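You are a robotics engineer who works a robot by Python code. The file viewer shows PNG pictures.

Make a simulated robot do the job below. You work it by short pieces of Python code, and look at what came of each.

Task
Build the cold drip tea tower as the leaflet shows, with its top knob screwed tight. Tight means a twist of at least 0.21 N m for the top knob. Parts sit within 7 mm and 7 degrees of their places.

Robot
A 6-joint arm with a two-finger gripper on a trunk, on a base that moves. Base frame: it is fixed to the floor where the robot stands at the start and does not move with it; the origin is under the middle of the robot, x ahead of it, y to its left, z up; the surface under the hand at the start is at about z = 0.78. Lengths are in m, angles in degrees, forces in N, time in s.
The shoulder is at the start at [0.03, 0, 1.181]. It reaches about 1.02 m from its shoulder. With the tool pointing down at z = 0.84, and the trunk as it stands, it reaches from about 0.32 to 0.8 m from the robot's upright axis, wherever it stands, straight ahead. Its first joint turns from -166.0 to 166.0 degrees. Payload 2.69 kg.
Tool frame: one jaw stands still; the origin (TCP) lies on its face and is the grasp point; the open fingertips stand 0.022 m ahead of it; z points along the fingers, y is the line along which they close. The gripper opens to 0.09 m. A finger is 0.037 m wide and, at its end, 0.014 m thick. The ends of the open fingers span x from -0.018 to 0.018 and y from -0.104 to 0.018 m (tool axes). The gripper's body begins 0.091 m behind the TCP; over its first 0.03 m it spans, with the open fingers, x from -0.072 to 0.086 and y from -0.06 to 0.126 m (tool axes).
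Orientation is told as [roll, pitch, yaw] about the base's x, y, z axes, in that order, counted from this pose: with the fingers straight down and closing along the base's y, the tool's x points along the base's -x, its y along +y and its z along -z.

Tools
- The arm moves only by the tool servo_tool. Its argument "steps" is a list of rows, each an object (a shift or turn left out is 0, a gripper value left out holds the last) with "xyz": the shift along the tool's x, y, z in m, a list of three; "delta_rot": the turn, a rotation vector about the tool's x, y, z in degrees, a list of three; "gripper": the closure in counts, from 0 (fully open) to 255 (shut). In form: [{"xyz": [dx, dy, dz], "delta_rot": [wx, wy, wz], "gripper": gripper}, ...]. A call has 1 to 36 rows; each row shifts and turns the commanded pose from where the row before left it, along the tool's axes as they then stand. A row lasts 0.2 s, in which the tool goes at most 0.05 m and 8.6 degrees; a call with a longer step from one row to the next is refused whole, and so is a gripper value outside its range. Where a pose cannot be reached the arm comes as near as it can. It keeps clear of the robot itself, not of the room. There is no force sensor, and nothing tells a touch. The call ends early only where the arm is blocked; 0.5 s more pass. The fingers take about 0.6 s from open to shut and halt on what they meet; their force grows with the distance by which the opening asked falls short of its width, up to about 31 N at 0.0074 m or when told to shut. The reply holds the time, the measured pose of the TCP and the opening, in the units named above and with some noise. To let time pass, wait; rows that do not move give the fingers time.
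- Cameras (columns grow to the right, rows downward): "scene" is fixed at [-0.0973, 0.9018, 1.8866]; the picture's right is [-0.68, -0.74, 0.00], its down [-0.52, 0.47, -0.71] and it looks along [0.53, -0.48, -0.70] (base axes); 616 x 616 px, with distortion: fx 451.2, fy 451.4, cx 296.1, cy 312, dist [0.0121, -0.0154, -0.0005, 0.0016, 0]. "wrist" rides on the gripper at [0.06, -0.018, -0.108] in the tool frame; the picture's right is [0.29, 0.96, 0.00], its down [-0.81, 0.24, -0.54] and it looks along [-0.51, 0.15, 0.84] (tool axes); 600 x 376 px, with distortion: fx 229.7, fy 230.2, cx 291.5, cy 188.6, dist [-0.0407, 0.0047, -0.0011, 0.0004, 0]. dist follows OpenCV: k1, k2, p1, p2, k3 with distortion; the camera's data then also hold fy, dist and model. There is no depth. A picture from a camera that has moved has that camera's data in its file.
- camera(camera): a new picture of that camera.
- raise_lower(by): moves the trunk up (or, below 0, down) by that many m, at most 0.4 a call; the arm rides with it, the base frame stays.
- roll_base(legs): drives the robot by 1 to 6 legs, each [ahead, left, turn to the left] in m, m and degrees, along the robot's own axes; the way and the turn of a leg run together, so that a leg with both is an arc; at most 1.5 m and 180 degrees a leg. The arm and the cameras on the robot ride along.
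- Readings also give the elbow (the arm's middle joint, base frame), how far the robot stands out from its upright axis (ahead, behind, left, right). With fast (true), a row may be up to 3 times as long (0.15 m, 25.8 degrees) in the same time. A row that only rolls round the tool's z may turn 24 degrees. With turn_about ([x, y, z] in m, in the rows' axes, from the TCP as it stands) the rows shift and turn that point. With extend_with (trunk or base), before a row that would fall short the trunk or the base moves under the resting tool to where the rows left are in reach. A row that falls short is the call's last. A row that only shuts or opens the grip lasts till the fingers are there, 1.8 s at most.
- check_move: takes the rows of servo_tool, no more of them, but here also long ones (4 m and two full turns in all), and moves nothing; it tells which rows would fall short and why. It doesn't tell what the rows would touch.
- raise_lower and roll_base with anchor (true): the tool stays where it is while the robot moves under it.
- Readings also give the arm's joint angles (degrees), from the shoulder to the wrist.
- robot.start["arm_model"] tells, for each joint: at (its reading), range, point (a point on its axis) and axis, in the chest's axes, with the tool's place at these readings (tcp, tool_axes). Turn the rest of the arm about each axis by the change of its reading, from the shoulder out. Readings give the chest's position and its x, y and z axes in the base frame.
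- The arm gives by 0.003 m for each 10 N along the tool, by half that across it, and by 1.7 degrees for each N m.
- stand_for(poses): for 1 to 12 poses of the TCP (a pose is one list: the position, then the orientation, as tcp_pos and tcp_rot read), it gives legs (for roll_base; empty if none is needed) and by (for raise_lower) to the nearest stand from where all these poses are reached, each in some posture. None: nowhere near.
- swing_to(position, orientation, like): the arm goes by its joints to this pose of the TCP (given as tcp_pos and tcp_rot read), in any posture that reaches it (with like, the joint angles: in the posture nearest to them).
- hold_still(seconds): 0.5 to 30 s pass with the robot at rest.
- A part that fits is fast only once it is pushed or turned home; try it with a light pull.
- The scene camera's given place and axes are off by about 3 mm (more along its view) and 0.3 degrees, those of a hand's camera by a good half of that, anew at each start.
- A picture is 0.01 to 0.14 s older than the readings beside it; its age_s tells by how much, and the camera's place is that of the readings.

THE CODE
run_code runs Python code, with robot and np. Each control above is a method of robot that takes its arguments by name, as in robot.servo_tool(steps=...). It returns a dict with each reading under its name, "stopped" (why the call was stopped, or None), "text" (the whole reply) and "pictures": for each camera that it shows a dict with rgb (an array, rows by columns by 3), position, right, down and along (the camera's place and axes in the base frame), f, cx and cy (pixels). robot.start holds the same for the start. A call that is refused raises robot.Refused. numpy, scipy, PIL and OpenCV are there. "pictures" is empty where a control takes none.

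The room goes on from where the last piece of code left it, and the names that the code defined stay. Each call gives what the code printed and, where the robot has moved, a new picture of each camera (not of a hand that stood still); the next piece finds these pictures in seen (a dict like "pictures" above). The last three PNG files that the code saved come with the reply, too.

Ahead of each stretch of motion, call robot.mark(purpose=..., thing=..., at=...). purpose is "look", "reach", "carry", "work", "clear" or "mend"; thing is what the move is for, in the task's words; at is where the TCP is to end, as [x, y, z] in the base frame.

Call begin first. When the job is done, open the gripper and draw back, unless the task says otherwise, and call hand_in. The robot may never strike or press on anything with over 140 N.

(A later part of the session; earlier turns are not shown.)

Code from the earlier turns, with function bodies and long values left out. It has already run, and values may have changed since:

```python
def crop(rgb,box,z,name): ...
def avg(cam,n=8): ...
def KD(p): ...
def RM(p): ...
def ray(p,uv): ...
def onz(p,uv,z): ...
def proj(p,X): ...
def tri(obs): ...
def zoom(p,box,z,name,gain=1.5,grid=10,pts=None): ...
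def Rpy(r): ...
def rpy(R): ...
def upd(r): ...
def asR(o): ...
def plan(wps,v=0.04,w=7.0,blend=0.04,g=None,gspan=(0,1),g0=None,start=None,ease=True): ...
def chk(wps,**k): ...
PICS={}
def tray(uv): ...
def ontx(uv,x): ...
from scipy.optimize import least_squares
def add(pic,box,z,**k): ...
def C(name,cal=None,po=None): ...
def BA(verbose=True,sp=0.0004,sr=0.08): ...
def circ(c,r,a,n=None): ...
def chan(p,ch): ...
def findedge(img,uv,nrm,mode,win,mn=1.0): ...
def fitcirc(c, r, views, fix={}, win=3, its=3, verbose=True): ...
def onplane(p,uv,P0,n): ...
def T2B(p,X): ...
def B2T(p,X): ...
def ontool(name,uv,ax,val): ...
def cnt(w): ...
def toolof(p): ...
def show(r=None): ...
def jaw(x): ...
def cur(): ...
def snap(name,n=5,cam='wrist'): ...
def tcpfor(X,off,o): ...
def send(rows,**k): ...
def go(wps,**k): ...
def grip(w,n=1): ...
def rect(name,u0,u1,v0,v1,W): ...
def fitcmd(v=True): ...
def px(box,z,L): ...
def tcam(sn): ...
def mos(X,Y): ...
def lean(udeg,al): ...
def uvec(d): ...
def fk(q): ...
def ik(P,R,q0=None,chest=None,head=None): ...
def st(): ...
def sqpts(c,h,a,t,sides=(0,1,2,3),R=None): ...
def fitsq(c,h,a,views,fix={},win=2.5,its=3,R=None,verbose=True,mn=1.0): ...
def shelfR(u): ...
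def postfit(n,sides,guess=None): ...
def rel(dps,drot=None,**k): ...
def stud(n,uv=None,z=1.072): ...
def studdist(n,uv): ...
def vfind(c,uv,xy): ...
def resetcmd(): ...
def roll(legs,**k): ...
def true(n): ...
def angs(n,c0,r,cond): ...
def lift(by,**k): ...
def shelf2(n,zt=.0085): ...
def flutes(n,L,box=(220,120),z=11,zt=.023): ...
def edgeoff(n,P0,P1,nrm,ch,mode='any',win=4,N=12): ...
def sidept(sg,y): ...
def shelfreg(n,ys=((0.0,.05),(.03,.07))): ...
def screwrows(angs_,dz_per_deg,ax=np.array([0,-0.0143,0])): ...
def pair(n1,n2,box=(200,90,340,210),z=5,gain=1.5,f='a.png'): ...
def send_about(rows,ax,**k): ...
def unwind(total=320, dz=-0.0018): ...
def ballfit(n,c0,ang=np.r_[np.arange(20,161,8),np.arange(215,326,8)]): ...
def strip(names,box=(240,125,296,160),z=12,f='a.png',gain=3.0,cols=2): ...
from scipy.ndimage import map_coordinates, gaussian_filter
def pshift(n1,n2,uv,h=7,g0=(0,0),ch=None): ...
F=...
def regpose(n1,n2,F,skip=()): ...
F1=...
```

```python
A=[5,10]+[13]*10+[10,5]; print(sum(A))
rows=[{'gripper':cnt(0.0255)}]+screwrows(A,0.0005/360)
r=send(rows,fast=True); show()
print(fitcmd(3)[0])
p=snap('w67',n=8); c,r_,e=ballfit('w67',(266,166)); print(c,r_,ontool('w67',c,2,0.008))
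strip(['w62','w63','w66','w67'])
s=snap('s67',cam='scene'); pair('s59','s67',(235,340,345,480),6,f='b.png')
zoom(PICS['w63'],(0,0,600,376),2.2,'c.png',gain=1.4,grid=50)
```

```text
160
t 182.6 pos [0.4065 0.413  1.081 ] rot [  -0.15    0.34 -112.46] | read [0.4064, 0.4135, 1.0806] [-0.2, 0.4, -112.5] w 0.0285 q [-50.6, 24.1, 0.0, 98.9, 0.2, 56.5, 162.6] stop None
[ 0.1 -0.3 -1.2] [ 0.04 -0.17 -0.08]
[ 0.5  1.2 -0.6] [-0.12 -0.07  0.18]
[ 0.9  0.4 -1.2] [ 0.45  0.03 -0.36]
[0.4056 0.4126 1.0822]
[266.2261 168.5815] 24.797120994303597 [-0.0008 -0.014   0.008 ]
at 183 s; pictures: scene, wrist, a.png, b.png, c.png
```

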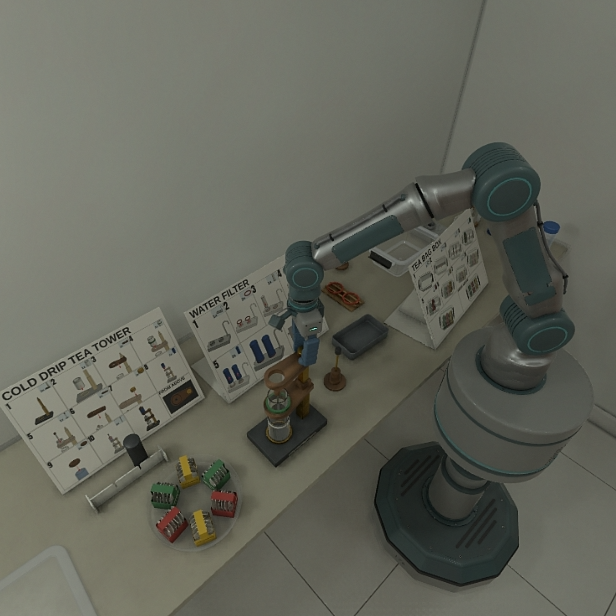

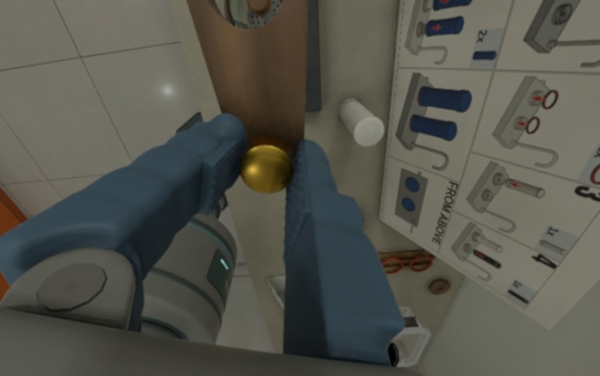

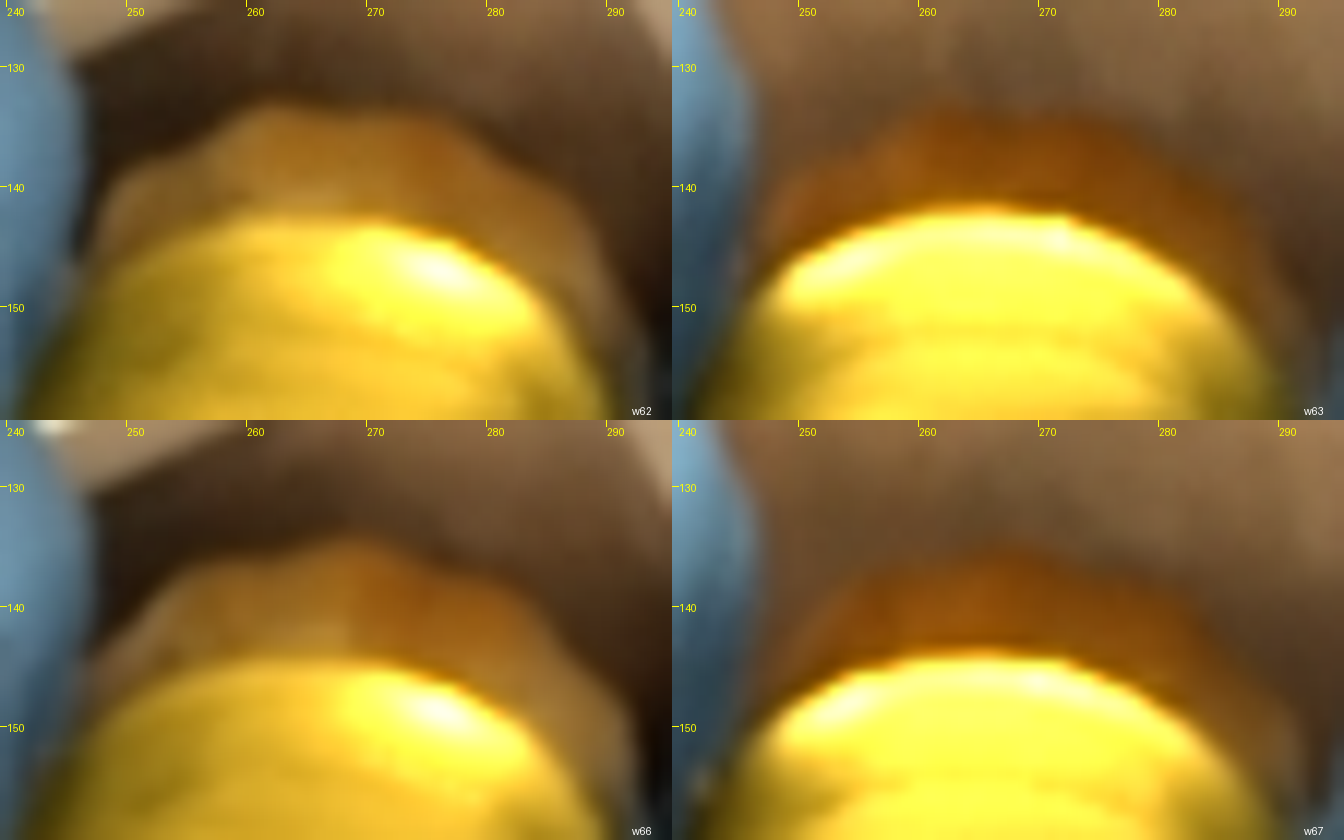

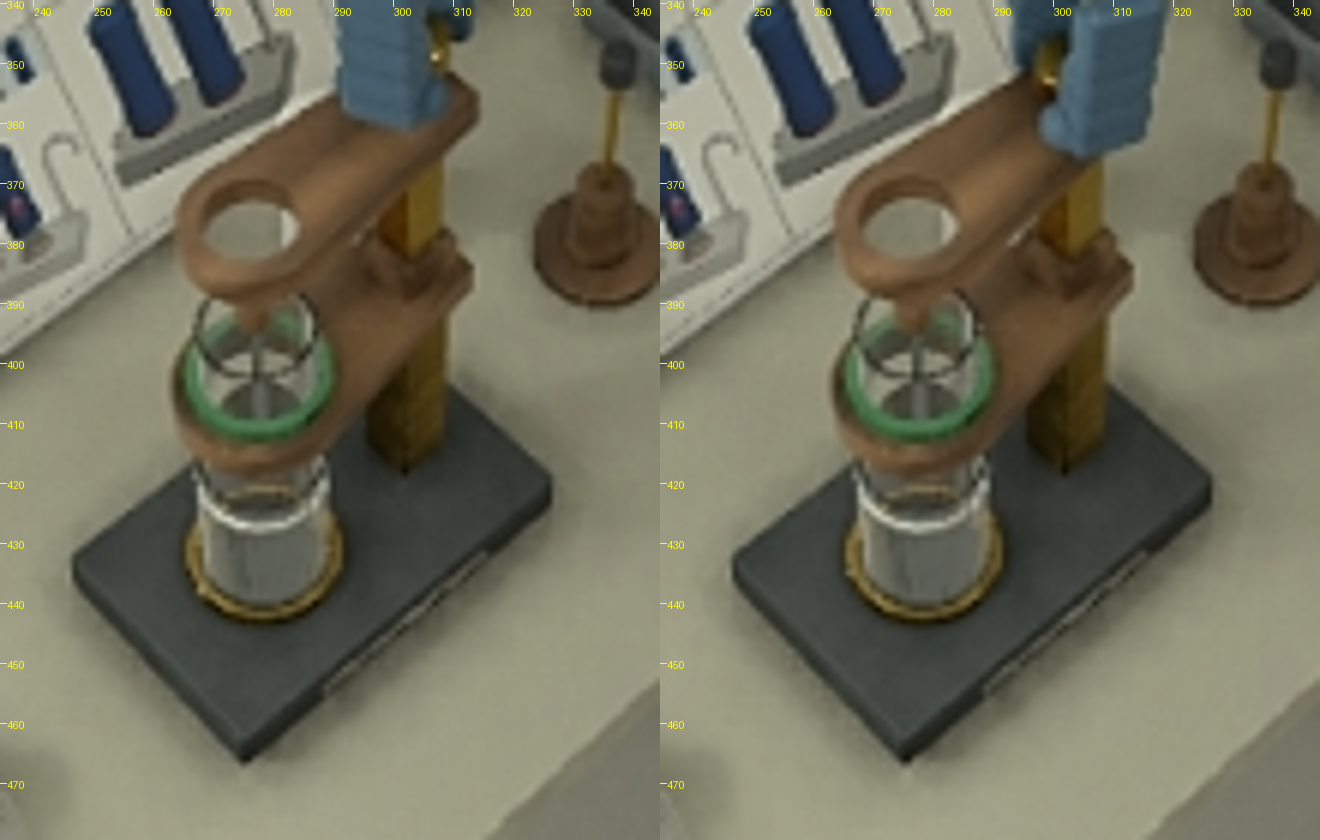

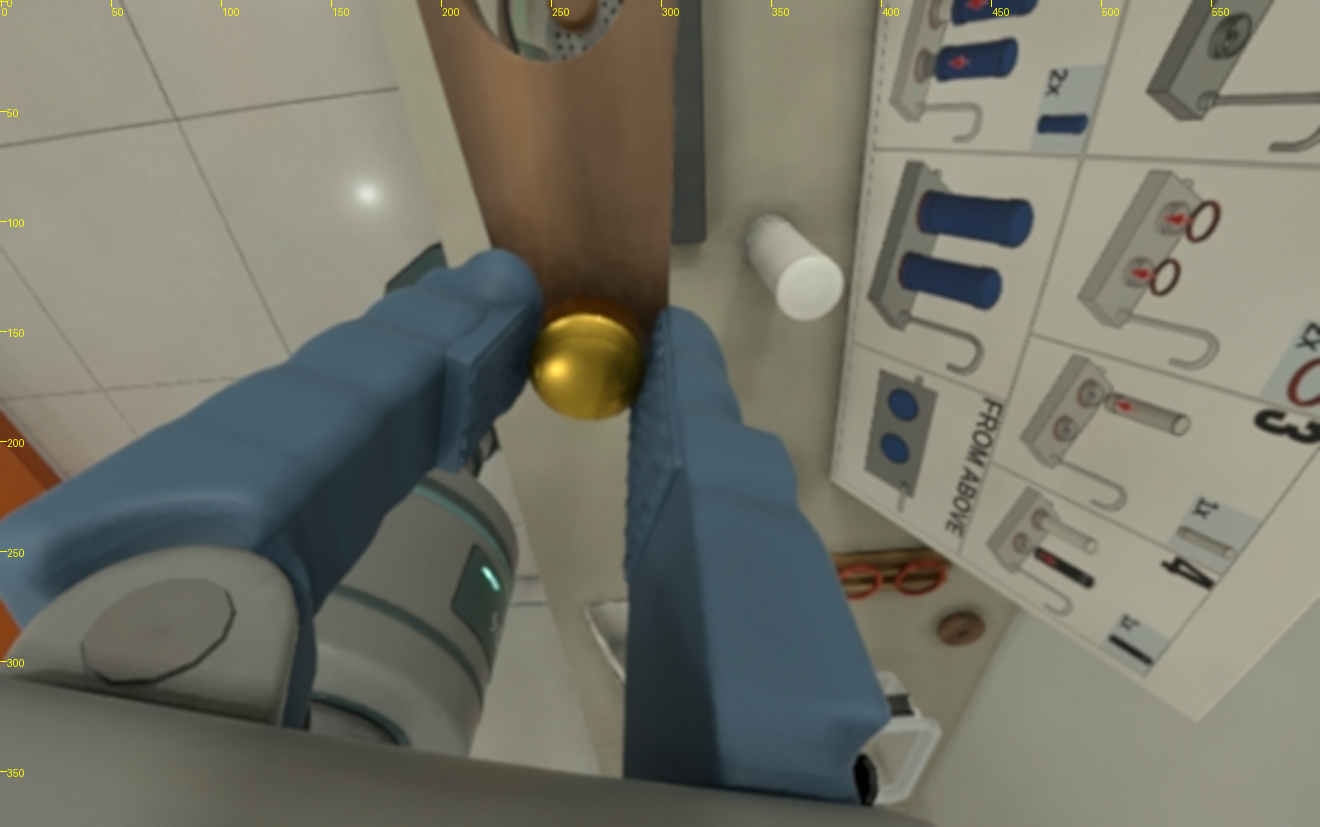

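```python
F2={'baseA':((320,110),0.80),'cyl':((370,140),0.90),'cylb':((345,100),0.79),'leafc':((380,217),0.79),'leaf2':((410,195),0.85),'leaf3':((462,100),0.92),'leaf4':((535,99),0.98),'leaf5':((490,180),0.94),'leaf6':((515,292),0.99),'tile':((80,54),0.),'tile2':((47,177),0.),'tile3':((180,40),0.5),'lid':((436,285),0.79),'drum':((222,262),1.0),'hole':((240,26),1.053),'ball':((266,188),1.077),'ballhl':((253,168),1.08),'balltop':((262,142),1.072)}
x=regpose('w63','w67',F2,skip=('ball','ballhl','balltop','hole','tile3','drum'))
for n in ['s63','s66','s67']:
    print(n,[ (k,pshift('s59',n,uv,h=6)[0].round(2)) for k,uv in {'shelfend':(268,384),'hole':(276,371),'base':(275,464),'baseR':(324,421),'baseL':(248,433),'holder':(335,385),'green':(277,411)}.items()])
```

```text
pose corr [-0.5956 -0.1039  0.5027] [-0.0274 -0.1119 -0.0576] sd [0.2248 0.1041 0.237 ]
baseA [0.31 0.04] px per mm z [0.07 0.15]
cyl [ 0.1  -0.02] px per mm z [0.22 0.27]
cylb [-0.24 -0.12] px per mm z [0.12 0.13]
leafc [0.17 0.09] px per mm z [0.14 0.28]
leaf2 [ 0.04 -0.  ] px per mm z [0.24 0.31]
leaf3 [-0.04 -0.14] px per mm z [0.55 0.19]
leaf4 [-0.19 -0.  ] px per mm z [0.99 0.24]
leaf5 [0.01 0.06] px per mm z [0.56 0.39]
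leaf6 [0.01 0.11] px per mm z [0.51 0.58]
tile [-0.14 -0.27] px per mm z [-0.16  0.01]
tile2 [0.07 0.06] px per mm z [-0.14  0.08]
tile3 [-0.4  -0.04] px per mm z [-0.16 -0.  ]
lid [ 0.05 -0.01] px per mm z [0.18 0.3 ]
drum [ 0.58 -1.71] px per mm z [-0.19  0.65]
hole [1.61 0.34] px per mm z [-0.41 -0.12]
ball [ 0.41 -1.01] px per mm z [-0.16  0.94]
ballhl [ 0.66 -1.45] px per mm z [-0.27  0.88]
balltop [ 0.77 -0.68] px per mm z [-0.21  0.7 ]
s63 [('shelfend', array([ 0.05, -0.01])), ('hole', array([0.02, 0.01])), ('base', array([-0.07, -0.01])), ('baseR', array([-0.02, -0.  ])), ('baseL', array([ 0.01, -0.  ])), ('holder', array([ 0.05, -0.11])), ('green', array([-0.03,  0.03]))]
s66 [('shelfend', array([ 0.06, -0.02])), ('hole', array([-0.41,  0.28])), ('base', array([ 0.02, -0.04])), ('baseR', array([-0.01, -0.03])), ('baseL', array([0.04, 0.02])), ('holder', array([ 0.03, -0.09])), ('green', array([0.03, 0.04]))]
s67 [('shelfend', array([ 0.13, -0.29])), ('hole', array([-0.01, -0.42])), ('base', array([ 0.03, -0.04])), ('baseR', array([-0.02, -0.03])), ('baseL', array([0.04, 0.02])), ('holder', array([ 0.03, -0.11])), ('green', array([0.05, 0.04]))]
at 183 s; pictures: none, as the robot has not moved
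```

```python
rows,A,ax=unwind(320,dz=-0.0023)
r=send(rows,fast=True); show()
print(fitcmd(3)[0])
p=snap('w68',n=8); c,r_,e=ballfit('w68',(257,167)); print(c,r_,ontool('w68',c,2,0.008))
x=regpose('w64','w68',dict(F1,ball=((257,190),1.077),ballhl=((257,175),1.08),balltop=((254,143),1.072),hole=((170,79),1.053)),skip=('ball','ballhl','balltop','lowshelf','hole'))
s=snap('s68',cam='scene'); n='s68'
print(n,[ (k,pshift('s59',n,uv,h=6)[0].round(2)) for k,uv in {'shelfend':(268,384),'hole':(276,371),'base':(275,464),'baseR':(324,421),'baseL':(248,433)}.items()])
pair('w64','w68')
```

```text
t 188.2 pos [0.4002 0.4017 1.084 ] rot [  -0.02   -0.09 -152.21] | read [0.4002, 0.4022, 1.0841] [0.0, -0.1, -152.3] w 0.0456 q [-50.3, 22.7, 0.0, 100.6, 0.2, 56.6, -157.9] stop None
[ 0.6  1.2 -0.5] [-0.13 -0.08  0.19]
[ 1.   0.4 -1.1] [ 0.44  0.02 -0.35]
[-0.6 -0.1 -0.4] [ 0.05  0.11 -0.1 ]
[0.4008 0.4018 1.0844]
[260.6568 163.8911] 24.59411306904021 [ 0.0012 -0.0176  0.008 ]
pose corr [-0.3854  0.7989  0.8737] [ 0.0284  0.1778 -0.1394] sd [0.1991 0.2404 0.1888]
baseA [ 0.05 -0.12] px per mm z [0.08 0.08]
cyl [-0.23  0.73] px per mm z [0.31 0.05]
cylb [0.72 1.36] px per mm z [0.13 0.04]
holder [-0.23  0.32] px per mm z [0.1  0.18]
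needle [0.02 0.02] px per mm z [0.24 0.36]
tray [ 0.06 -0.28] px per mm z [0.2  0.24]
tray2 [0.17 0.1 ] px per mm z [0.31 0.27]
leaf [ 0.   -0.03] px per mm z [0.35 0.18]
leaf2 [-0.09 -0.02] px per mm z [0.49 0.09]
tile [-0.02 -0.04] px per mm z [-0.16  0.04]
pal [-0.19  0.07] px per mm z [0.35 0.25]
lf [0.27 0.  ] px per mm z [0.14 0.3 ]
lowshelf [-0.1   0.21] px per mm z [0.03 0.2 ]
hole [0.34 1.18] px per mm z [-0.79  0.24]
ball [-2.06 -0.41] px per mm z [-0.21  0.91]
ballhl [0.47 0.08] px per mm z [-0.22  0.87]
balltop [ 0.55 -0.08] px per mm z [-0.25  0.67]
s68 [('shelfend', array([ 0.08, -0.03])), ('hole', array([0.04, 0.  ])), ('base', array([ 0.03, -0.04])), ('baseR', array([-0.01, -0.02])), ('baseL', array([0.04, 0.02]))]
at 188 s; pictures: scene, wrist, a.png
```

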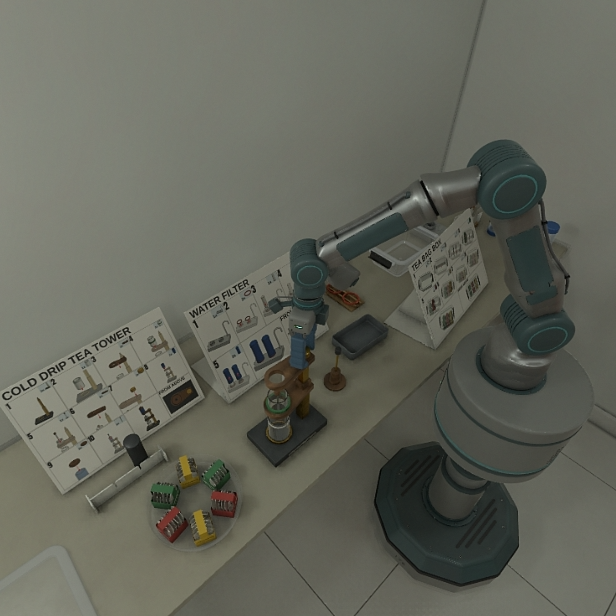

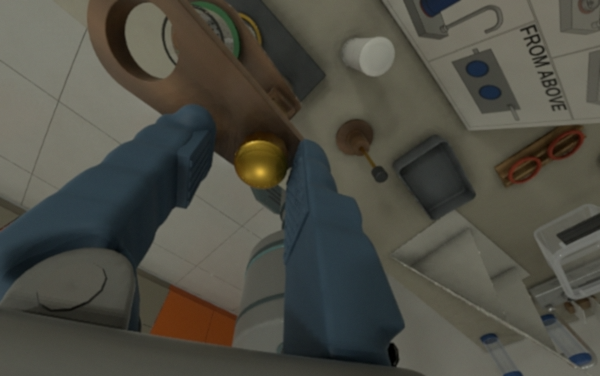

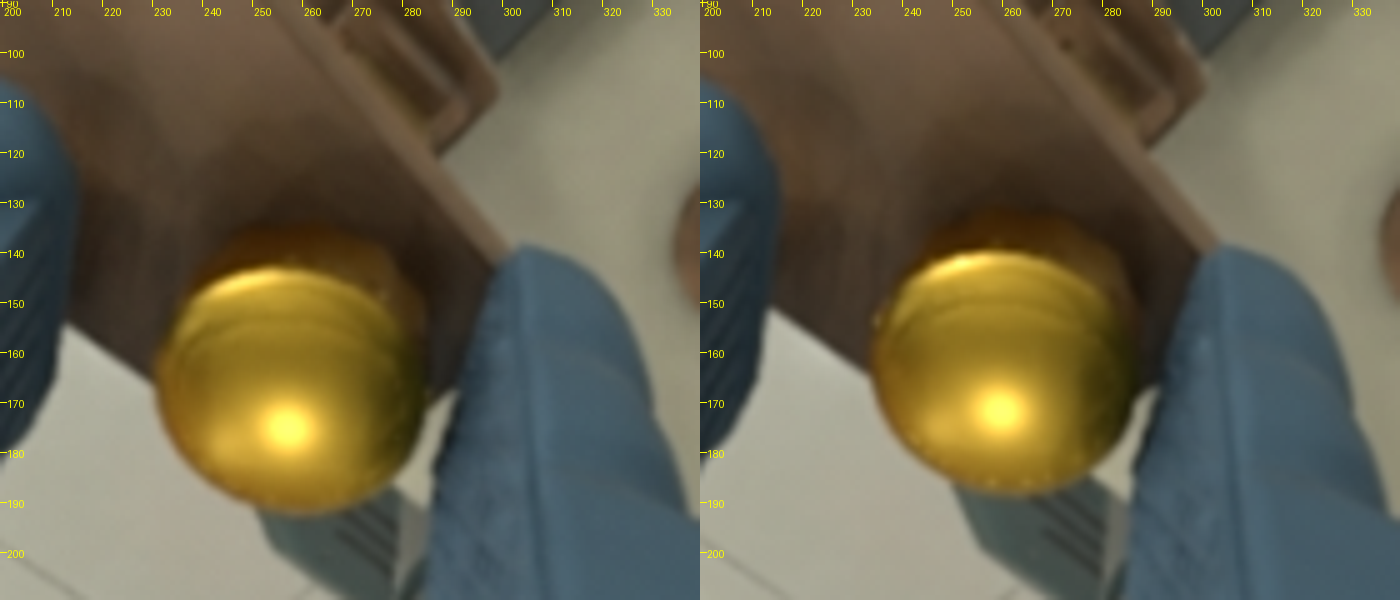

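```python
def edgeshift(n1,n2,uv,nrm,h=5,L=6,ch=None,g0=0.):
    a=gaussian_filter(chan(PICS[n1],ch).astype(float),.5); b=gaussian_filter(chan(PICS[n2],ch).astype(float),.5)
    nrm=np.array(nrm,float); nrm/=np.linalg.norm(nrm); tg=np.array([-nrm[1],nrm[0]])
    t=np.arange(-h,h+.01,.5); ks=np.arange(-L,L+.01,1.)
    def prof(im,d): return np.mean([map_coordinates(im,[uv[1]+(t+d)*nrm[1]+k*tg[1],uv[0]+(t+d)*nrm[0]+k*tg[0]],order=3,prefilter=False) for k in ks],0)
    A=prof(a,0); A=(A-A.mean())/A.std(); ds=np.arange(-6,6.01,.05)+g0
    e=[np.mean(((B-B.mean())/B.std()-A)**2) for B in (prof(b,d) for d in ds)]
    return ds[np.argmin(e)],np.sqrt(min(e)),nrm
E={'end':((222,160),(-.55,.83),1.0565),'side':((293,130),(.76,-.65),1.042),'side2':((236,52),(.78,-.62),1.042),'in':((150,104),(-.55,.83),1.054),'round':((88,30),(-1,0.1),1.05),'hole':((150,79),(0,1),1.053),'holeR':((182,55),(1,.2),1.053),'sidefar':((205,15),(.78,-.62),1.042)}
zoom(PICS['w64'],(70,0,330,200),5,'a.png',gain=1.6,pts=[v[0] for v in E.values()])
for k,(uv,nn,z) in E.items(): print(k,edgeshift('w64','w68',uv,nn))
print(pshift('w64','w68',(257,175),g0=(2,-3)),pshift('w64','w68',(254,146),g0=(2,-3)),pshift('w64','w68',(257,167),h=16,g0=(2,-3)))
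```

```text
end (np.float64(-3.20000000000001), np.float64(0.0030404743683920066), array([-0.5524,  0.8336]))
side (np.float64(2.49999999999997), np.float64(0.022045834170997314), array([ 0.76, -0.65]))
side2 (np.float64(2.0999999999999712), np.float64(0.016693900616019296), array([ 0.7828, -0.6222]))
in (np.float64(-3.3000000000000096), np.float64(0.012578656060521652), array([-0.5524,  0.8336]))
round (np.float64(-5.100000000000003), np.float64(0.06021990434547339), array([-0.995 ,  0.0995]))
hole (np.float64(-2.050000000000014), np.float64(0.16934248948441458), array([0., 1.]))
holeR (np.float64(5.999999999999957), np.float64(0.8108798733938202), array([0.9806, 0.1961]))
sidefar (np.float64(1.599999999999973), np.float64(0.15574103623514723), array([ 0.7828, -0.6222]))
(array([ 2.4941, -3.3655]), np.float64(0.023686846919578813), array([0.0166, 0.0138])) (array([ 2.5422, -3.2943]), np.float64(0.06316990658950436), array([0.1387, 0.0335])) (array([ 2.4035, -3.2829]), np.float64(0.08459938450167086), array([0.0485, 0.0429]))
at 188 s; pictures: a.png
```

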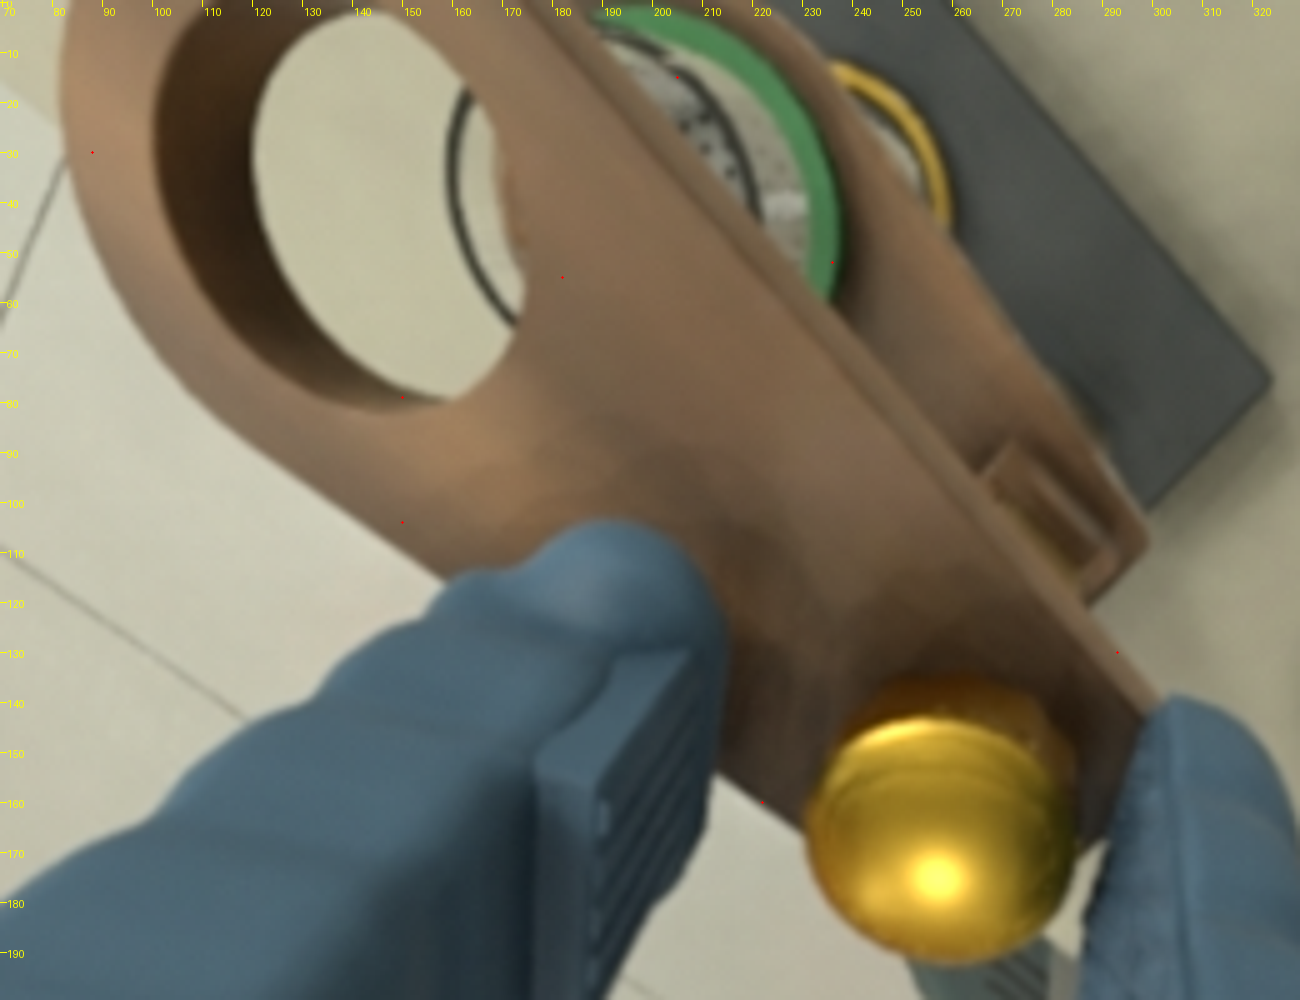

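```python
def regall(n1,n2,Fs,Es,K,v=True):
    obs=[];eo=[];ko=[]
    for k,(uv,z) in Fs.items():
        X=onz(C(n1),uv,z).ravel(); g=proj(C(n2),X).ravel()-uv
        d,e,s_=pshift(n1,n2,uv,g0=g); obs.append((k,X,np.array(uv)+d,np.maximum(s_,.1)))
    for k,(uv,nn,z) in Es.items():
        X=onz(C(n1),uv,z).ravel(); g=proj(C(n2),X).ravel()-uv; nn=np.array(nn)/np.linalg.norm(nn)
        d,e,nn=edgeshift(n1,n2,uv,nn,g0=float(g@nn)); eo.append((k,X,np.array(uv,float),nn,d))
    for k,(uv,z) in K.items():
        X=onz(C(n1),uv,z).ravel(); g=proj(C(n2),X).ravel()-uv
        d,e,s_=pshift(n1,n2,uv,g0=g); ko.append((k,X,np.array(uv)+d))
    def f(x):
        c=C(n2,po={n2:x[:6]})
        return np.concatenate([(proj(c,X).ravel()-u)/s for k,X,u,s in obs]+[[((proj(c,X).ravel()-uv)@nn-d)/.1 for k,X,uv,nn,d in eo]]+[(proj(c,X+[0,0,x[6]]).ravel()-u)/.12 for k,X,u in ko]+[x[:3]/.003])
    S=least_squares(f,np.zeros(7),x_scale=1e-3,loss='soft_l1')
    print(n1,n2,'knob dz mm %.2f'%(S.x[6]*1e3),'sd %.2f'%(np.sqrt(np.linalg.inv(S.jac.T@S.jac)[6,6])*1e3),'pose',(S.x[:3]*1e3).round(2),np.degrees(S.x[3:6]).round(2))
    if v: print(S.fun.round(1))
    return S.x
Fs={k:v for k,v in F1.items() if k not in('ball','ballhl','balltop','hole','cyl','cylb')}
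Es={'end':((222,160),(-.55,.83),1.0565),'side':((294,129),(.76,-.65),1.042),'in':((140,103),(-.55,.83),1.054),'round':((82,25),(-1,0.0),1.05),'holeL':((120,30),(1,0),1.038),'side3':((250,77),(.74,-.67),1.041)}
K={'hl':((257,175),1.08),'top':((254,146),1.072)}
regall('w64','w68',Fs,Es,K); regall('w64','w61',Fs,{k:v for k,v in Es.items() if k not in('end',)},K); regall('w64','w65',Fs,{k:v for k,v in Es.items() if k not in('end',)},K);
```

```text
w64 w68 knob dz mm -0.72 sd 0.24 pose [-0.18  1.18  1.01] [-0.02  0.21 -0.16]
[-0.2  2.   2.4 -1.9 -0.1  0.3 -0.5  2.3 -2.  -2.1 -0.2 -0.2  0.5  0.7  0.4  0.1  0.6 -0.7 -0.9 -0.8  1.8 -0.2 -0.1  2.   0.4 -0.5 -2.2  0.  -0.  -1.4 -0.5
  1.7 -0.1  0.4  0.3]
w64 w61 knob dz mm 1.70 sd 0.22 pose [-0.44  0.76  0.7 ] [0.02 0.02 0.01]
[-0.1  0.2  1.4 -1.8  0.8 -1.8  0.4  1.2 -2.6  0.   0.1 -0.2 -0.5  1.2  0.9 -0.3 -0.1 -1.8 -0.4  0.3 -2.4  2.   1.6  0.4  0.7  0.3 -0.   9.9 -0.4 -8.2  0.5
 -0.1  0.3  0.2]
w64 w65 knob dz mm 0.49 sd 0.22 pose [-0.94 -0.1  -0.29] [ 0.05 -0.07 -0.05]
[ 0.5 -1.1 -1.1  1.1 -0.3 -1.9  1.4  0.5 -2.3 -1.1  0.8  0.4  0.8  0.9  0.1  0.3  0.  -2.4 -0.   0.7 -2.6  2.5 -0.1 -0.4  0.5  0.4 -0.  11.2 -0.6 -3.8  0.7
 -0.3 -0.  -0.1]
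at 188 s; pictures: none, as the robot has not moved
```

```python
r=send([{'xyz':[0.0,-0.0036,0.0]},{'xyz':[0,0,0]},{'gripper':cnt(0.0255)}]); show()
p=snap('w69',n=8); c,r_,e=ballfit('w69',(266,166)); print(c,r_,ontool('w69',c,2,0.008))
A=[5,10]+[13]*10+[10,5]
r=send(screwrows(A,0.0008/360),fast=True); show()
print(fitcmd(3)[0])
p=snap('w70',n=8); c,r_,e=ballfit('w70',(266,166)); print(c,r_,ontool('w70',c,2,0.008))
strip(['w68','w69','w66','w70'])
def towerchk(n,ref='s59'):
    snap(n,n=8,cam='scene'); print(n,[ (k,pshift(ref,n,uv,h=6)[0].round(2)) for k,uv in {'shelfend':(268,384),'hole':(276,371),'base':(275,464),'baseR':(324,421),'baseL':(248,433)}.items()])
towerchk('s70')
pair('w66','w70',(220,70,330,200),6,gain=2,f='b.png')
```

```text
t 189.9 pos [0.399  0.4056 1.0842] rot [  -0.04   -0.16 -152.13] | read [0.399, 0.4057, 1.0835] [0.0, -0.1, -152.2] w 0.0293 q [-50.7, 22.9, 0.0, 100.3, 0.2, 56.7, -157.6] stop None
[266.7432 165.2957] 24.64468219256751 [ 0.0013 -0.0142  0.008 ]
t 193.3 pos [0.3816 0.4286 1.0841] rot [-0.01 -0.03 47.82] | read [0.3819, 0.4279, 1.0839] [0.0, 0.0, 47.8] w 0.0293 q [-53.7, 23.8, 0.0, 99.0, 0.0, 57.0, 5.5] stop None
[-0.6 -0.3 -0.4] [ 0.04  0.1  -0.09]
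[-0.1  0.4 -0.2] [ 0.02  0.16 -0.01]
[-0.3  1.2  0.1] [ 0.07 -0.02 -0.06]
[0.3818 0.4274 1.084 ]
[265.907  165.2868] 24.20379142144639 [ 0.0011 -0.0146  0.008 ]
s70 [('shelfend', array([ 0.05, -0.02])), ('hole', array([-0.3 ,  0.26])), ('base', array([ 0.03, -0.04])), ('baseR', array([-0.01, -0.03])), ('baseL', array([0.06, 0.02]))]
at 193 s; pictures: scene, wrist, a.png, b.png
```

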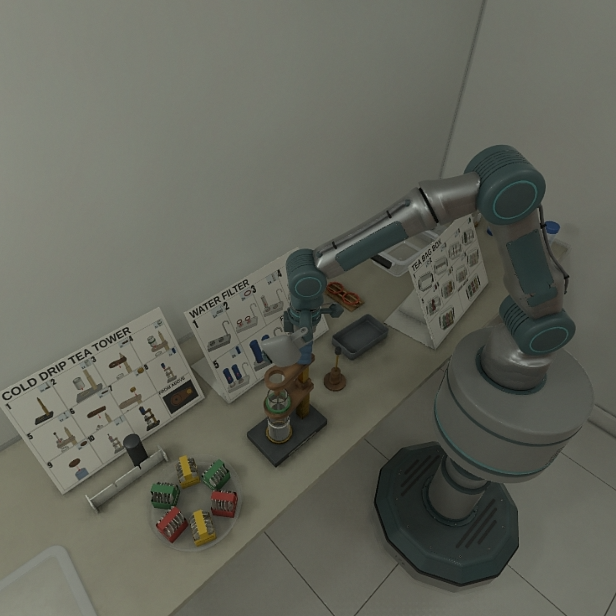

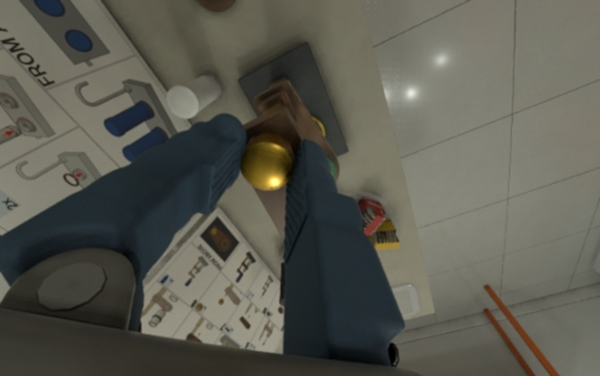

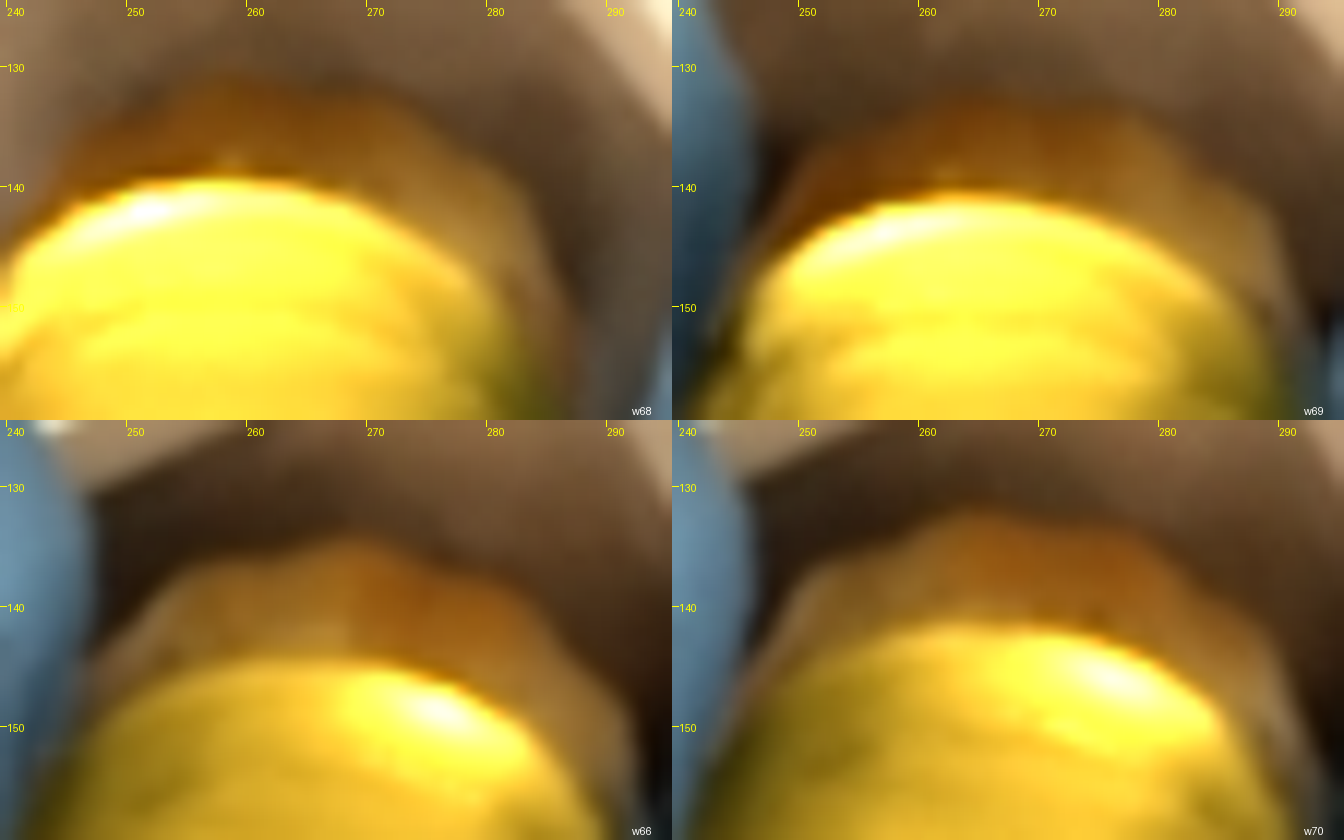

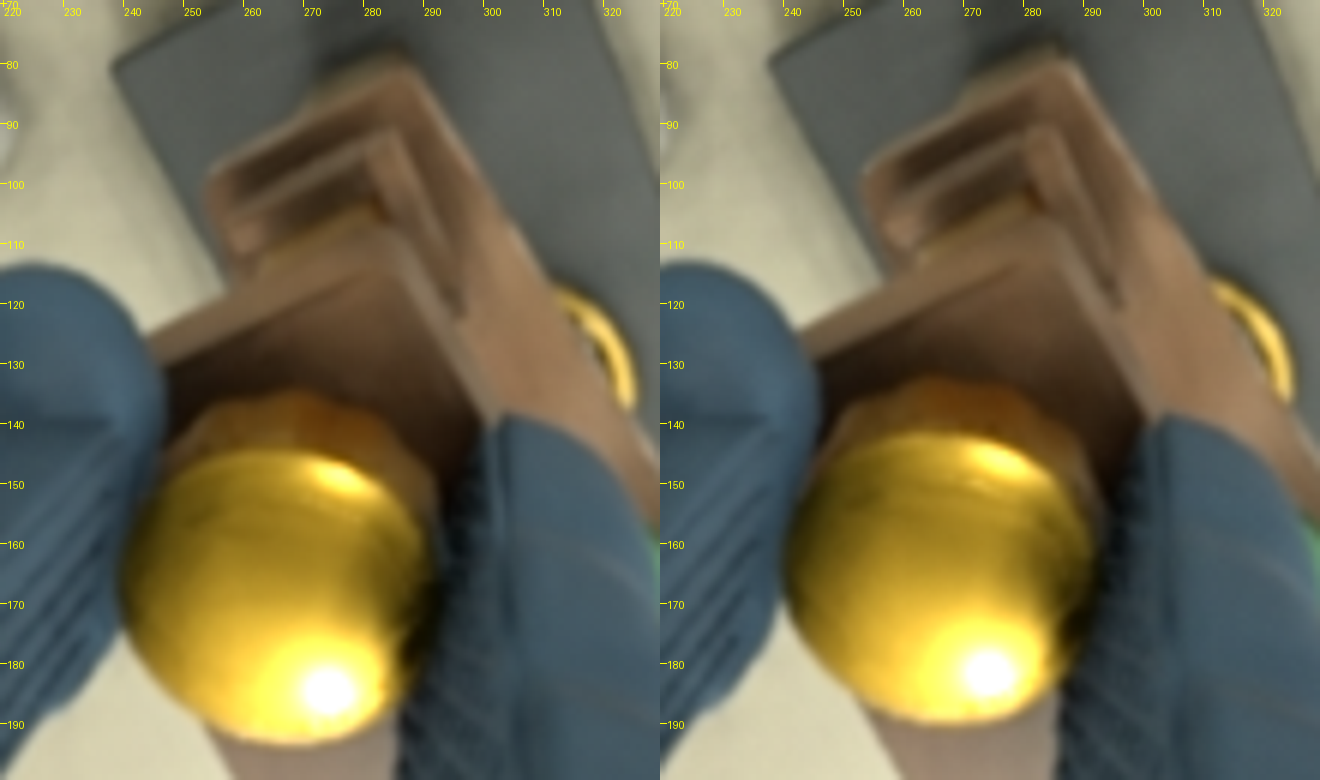

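```python
Fs48={k:v for k,v in F.items() if k not in('ball','ballhl')}
K48={'hl':((274,183),1.08),'bot':((266,188),1.077)}
regall('w62','w66',Fs48,{},K48,v=False);regall('w62','w70',Fs48,{},K48,v=False)
r=send(screwrows(A,0.00125/360),fast=True); show()
print(fitcmd(3)[0])
p=snap('w71',n=8); c,r_,e=ballfit('w71',(266,166)); print(c,r_,ontool('w71',c,2,0.008))
strip(['w69','w70','w67','w71'])
towerchk('s71')
Fs248={k:v for k,v in F2.items() if k not in('ball','ballhl','balltop','hole','tile3','drum','cylb')}
K248={'hl':((253,168),1.08),'bot':((266,188),1.077),'top':((262,143),1.072)}
regall('w63','w67',Fs248,{},K248,v=False);regall('w63','w71',Fs248,{},K248,v=False);
```

```text
w62 w66 knob dz mm -0.80 sd 0.23 pose [ 0.93 -0.74  0.27] [-0.16  0.02 -0.2 ]
w62 w70 knob dz mm -2.14 sd 0.16 pose [ 1.15 -0.39 -0.27] [-0.08 -0.09 -0.2 ]
t 196.6 pos [0.4058 0.4128 1.083 ] rot [   0.21   -0.27 -112.38] | read [0.4063, 0.413, 1.082] [0.2, -0.2, -112.4] w 0.0293 q [-50.8, 24.3, 0.0, 98.3, -0.3, 57.4, 162.9] stop None
[-0.1  0.4 -0.2] [0.04 0.17 0.01]
[-0.3  1.2  0.2] [ 0.09 -0.01 -0.04]
[ 0.1  0.3 -0.5] [-0.25 -0.08 -0.24]
[0.4057 0.4124 1.0834]
[266.768  165.3179] 24.464421188975688 [ 0.0013 -0.0141  0.008 ]
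s71 [('shelfend', array([ 0.07, -0.02])), ('hole', array([0.02, 0.03])), ('base', array([-0.02, -0.03])), ('baseR', array([-0.02, -0.03])), ('baseL', array([0.03, 0.03]))]
w63 w67 knob dz mm -0.97 sd 0.35 pose [-0.79 -0.08  0.7 ] [-0.01 -0.12 -0.05]
w63 w71 knob dz mm -2.03 sd 0.31 pose [ 0.45 -0.77 -0.14] [ 0.08 -0.12  0.06]
at 197 s; pictures: scene, wrist, a.png
```

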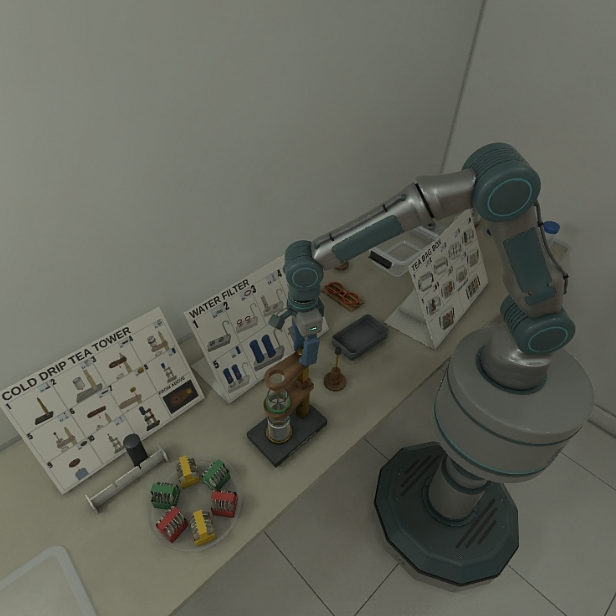

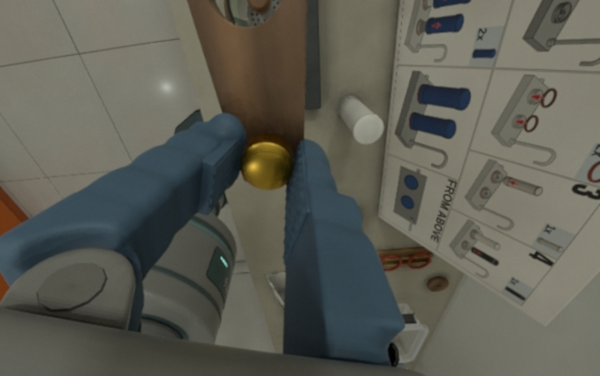

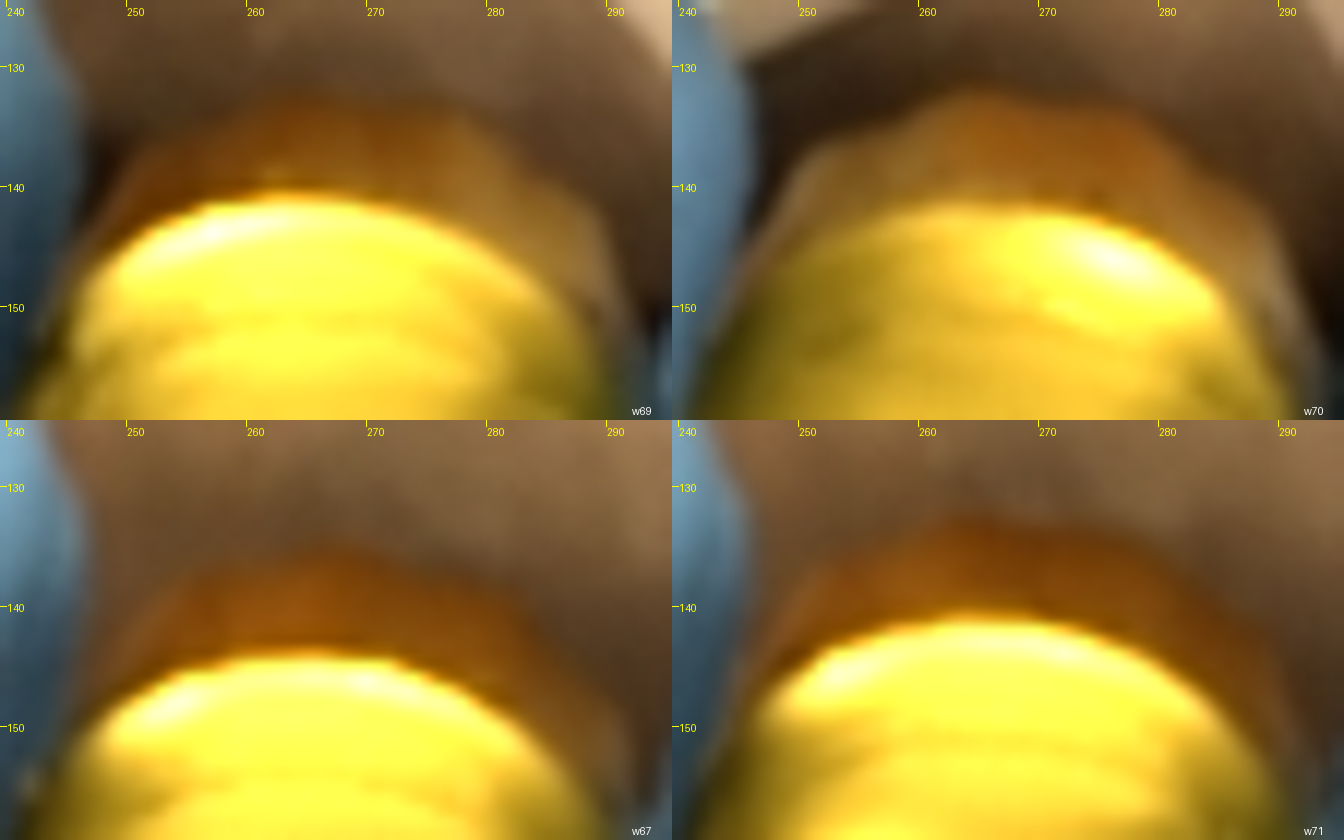

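```python
rows,_,ax=unwind(320,dz=-0.0004)
rows+=[{'xyz':[0,-0.002,0]},{'xyz':[0,-0.0018,0]},{'xyz':[0,0,0]},{'gripper':cnt(0.0255)}]
r=send(rows,fast=True); show()
print(fitcmd(2)[0])
p=snap('w72',n=8); c,r_,e=ballfit('w72',(266,165)); print(c,r_,ontool('w72',c,2,0.008))
if r['grip_width']>0.027 and abs(ontool('w72',c,2,0.008)[0]-0.0015)<0.002:
    r=send(screwrows(A,0.0006/360),fast=True); show()
    print(fitcmd(2)[0])
    p=snap('w73',n=8); c,r_,e=ballfit('w73',(266,165)); print(c,r_,ontool('w73',c,2,0.008))
    strip(['w71','w70','w72','w73'])
    towerchk('s73')
    regall('w62','w73',Fs48,{},K48,v=False)
    pair('w70','w73',(220,70,330,200),6,gain=2,f='b.png')
```

```text
t 202.7 pos [0.3994 0.4051 1.0852] rot [  -0.11   -0.02 -152.41] | read [0.3992, 0.4047, 1.0846] [-0.1, 0.1, -152.4] w 0.0293 q [-50.7, 22.9, 0.0, 100.2, 0.1, 56.7, -157.4] stop None
[ 0.1  0.3 -0.6] [-0.26 -0.09 -0.22]
[0.2 0.1 1.3] [ 0.16  0.08 -0.25]
[0.3992 0.405  1.0839]
[266.5939 164.6436] 24.192731170016504 [ 0.0017 -0.0143  0.008 ]
t 205.9 pos [0.3811 0.4275 1.0848] rot [ 0.07  0.13 47.57] | read [0.3809, 0.4273, 1.0844] [0.2, 0.2, 47.6] w 0.0293 q [-53.6, 23.9, 0.0, 98.7, 0.1, 57.4, 5.7] stop None
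[0.2 0.1 1.2] [ 0.15  0.06 -0.23]
[-0.8  0.2  1. ] [ 0.01  0.14 -0.25]
[0.3819 0.4273 1.0837]
[265.7953 164.6318] 23.8342813461386 [ 0.0015 -0.0148  0.008 ]
s73 [('shelfend', array([ 0.06, -0.02])), ('hole', array([-0.24,  0.21])), ('base', array([ 0.02, -0.05])), ('baseR', array([-0.02, -0.02])), ('baseL', array([0.05, 0.03]))]
w62 w73 knob dz mm -3.38 sd 0.20 pose [0.45 0.55 0.19] [-0.03  0.04 -0.03]
at 206 s; pictures: scene, wrist, a.png, b.png
```

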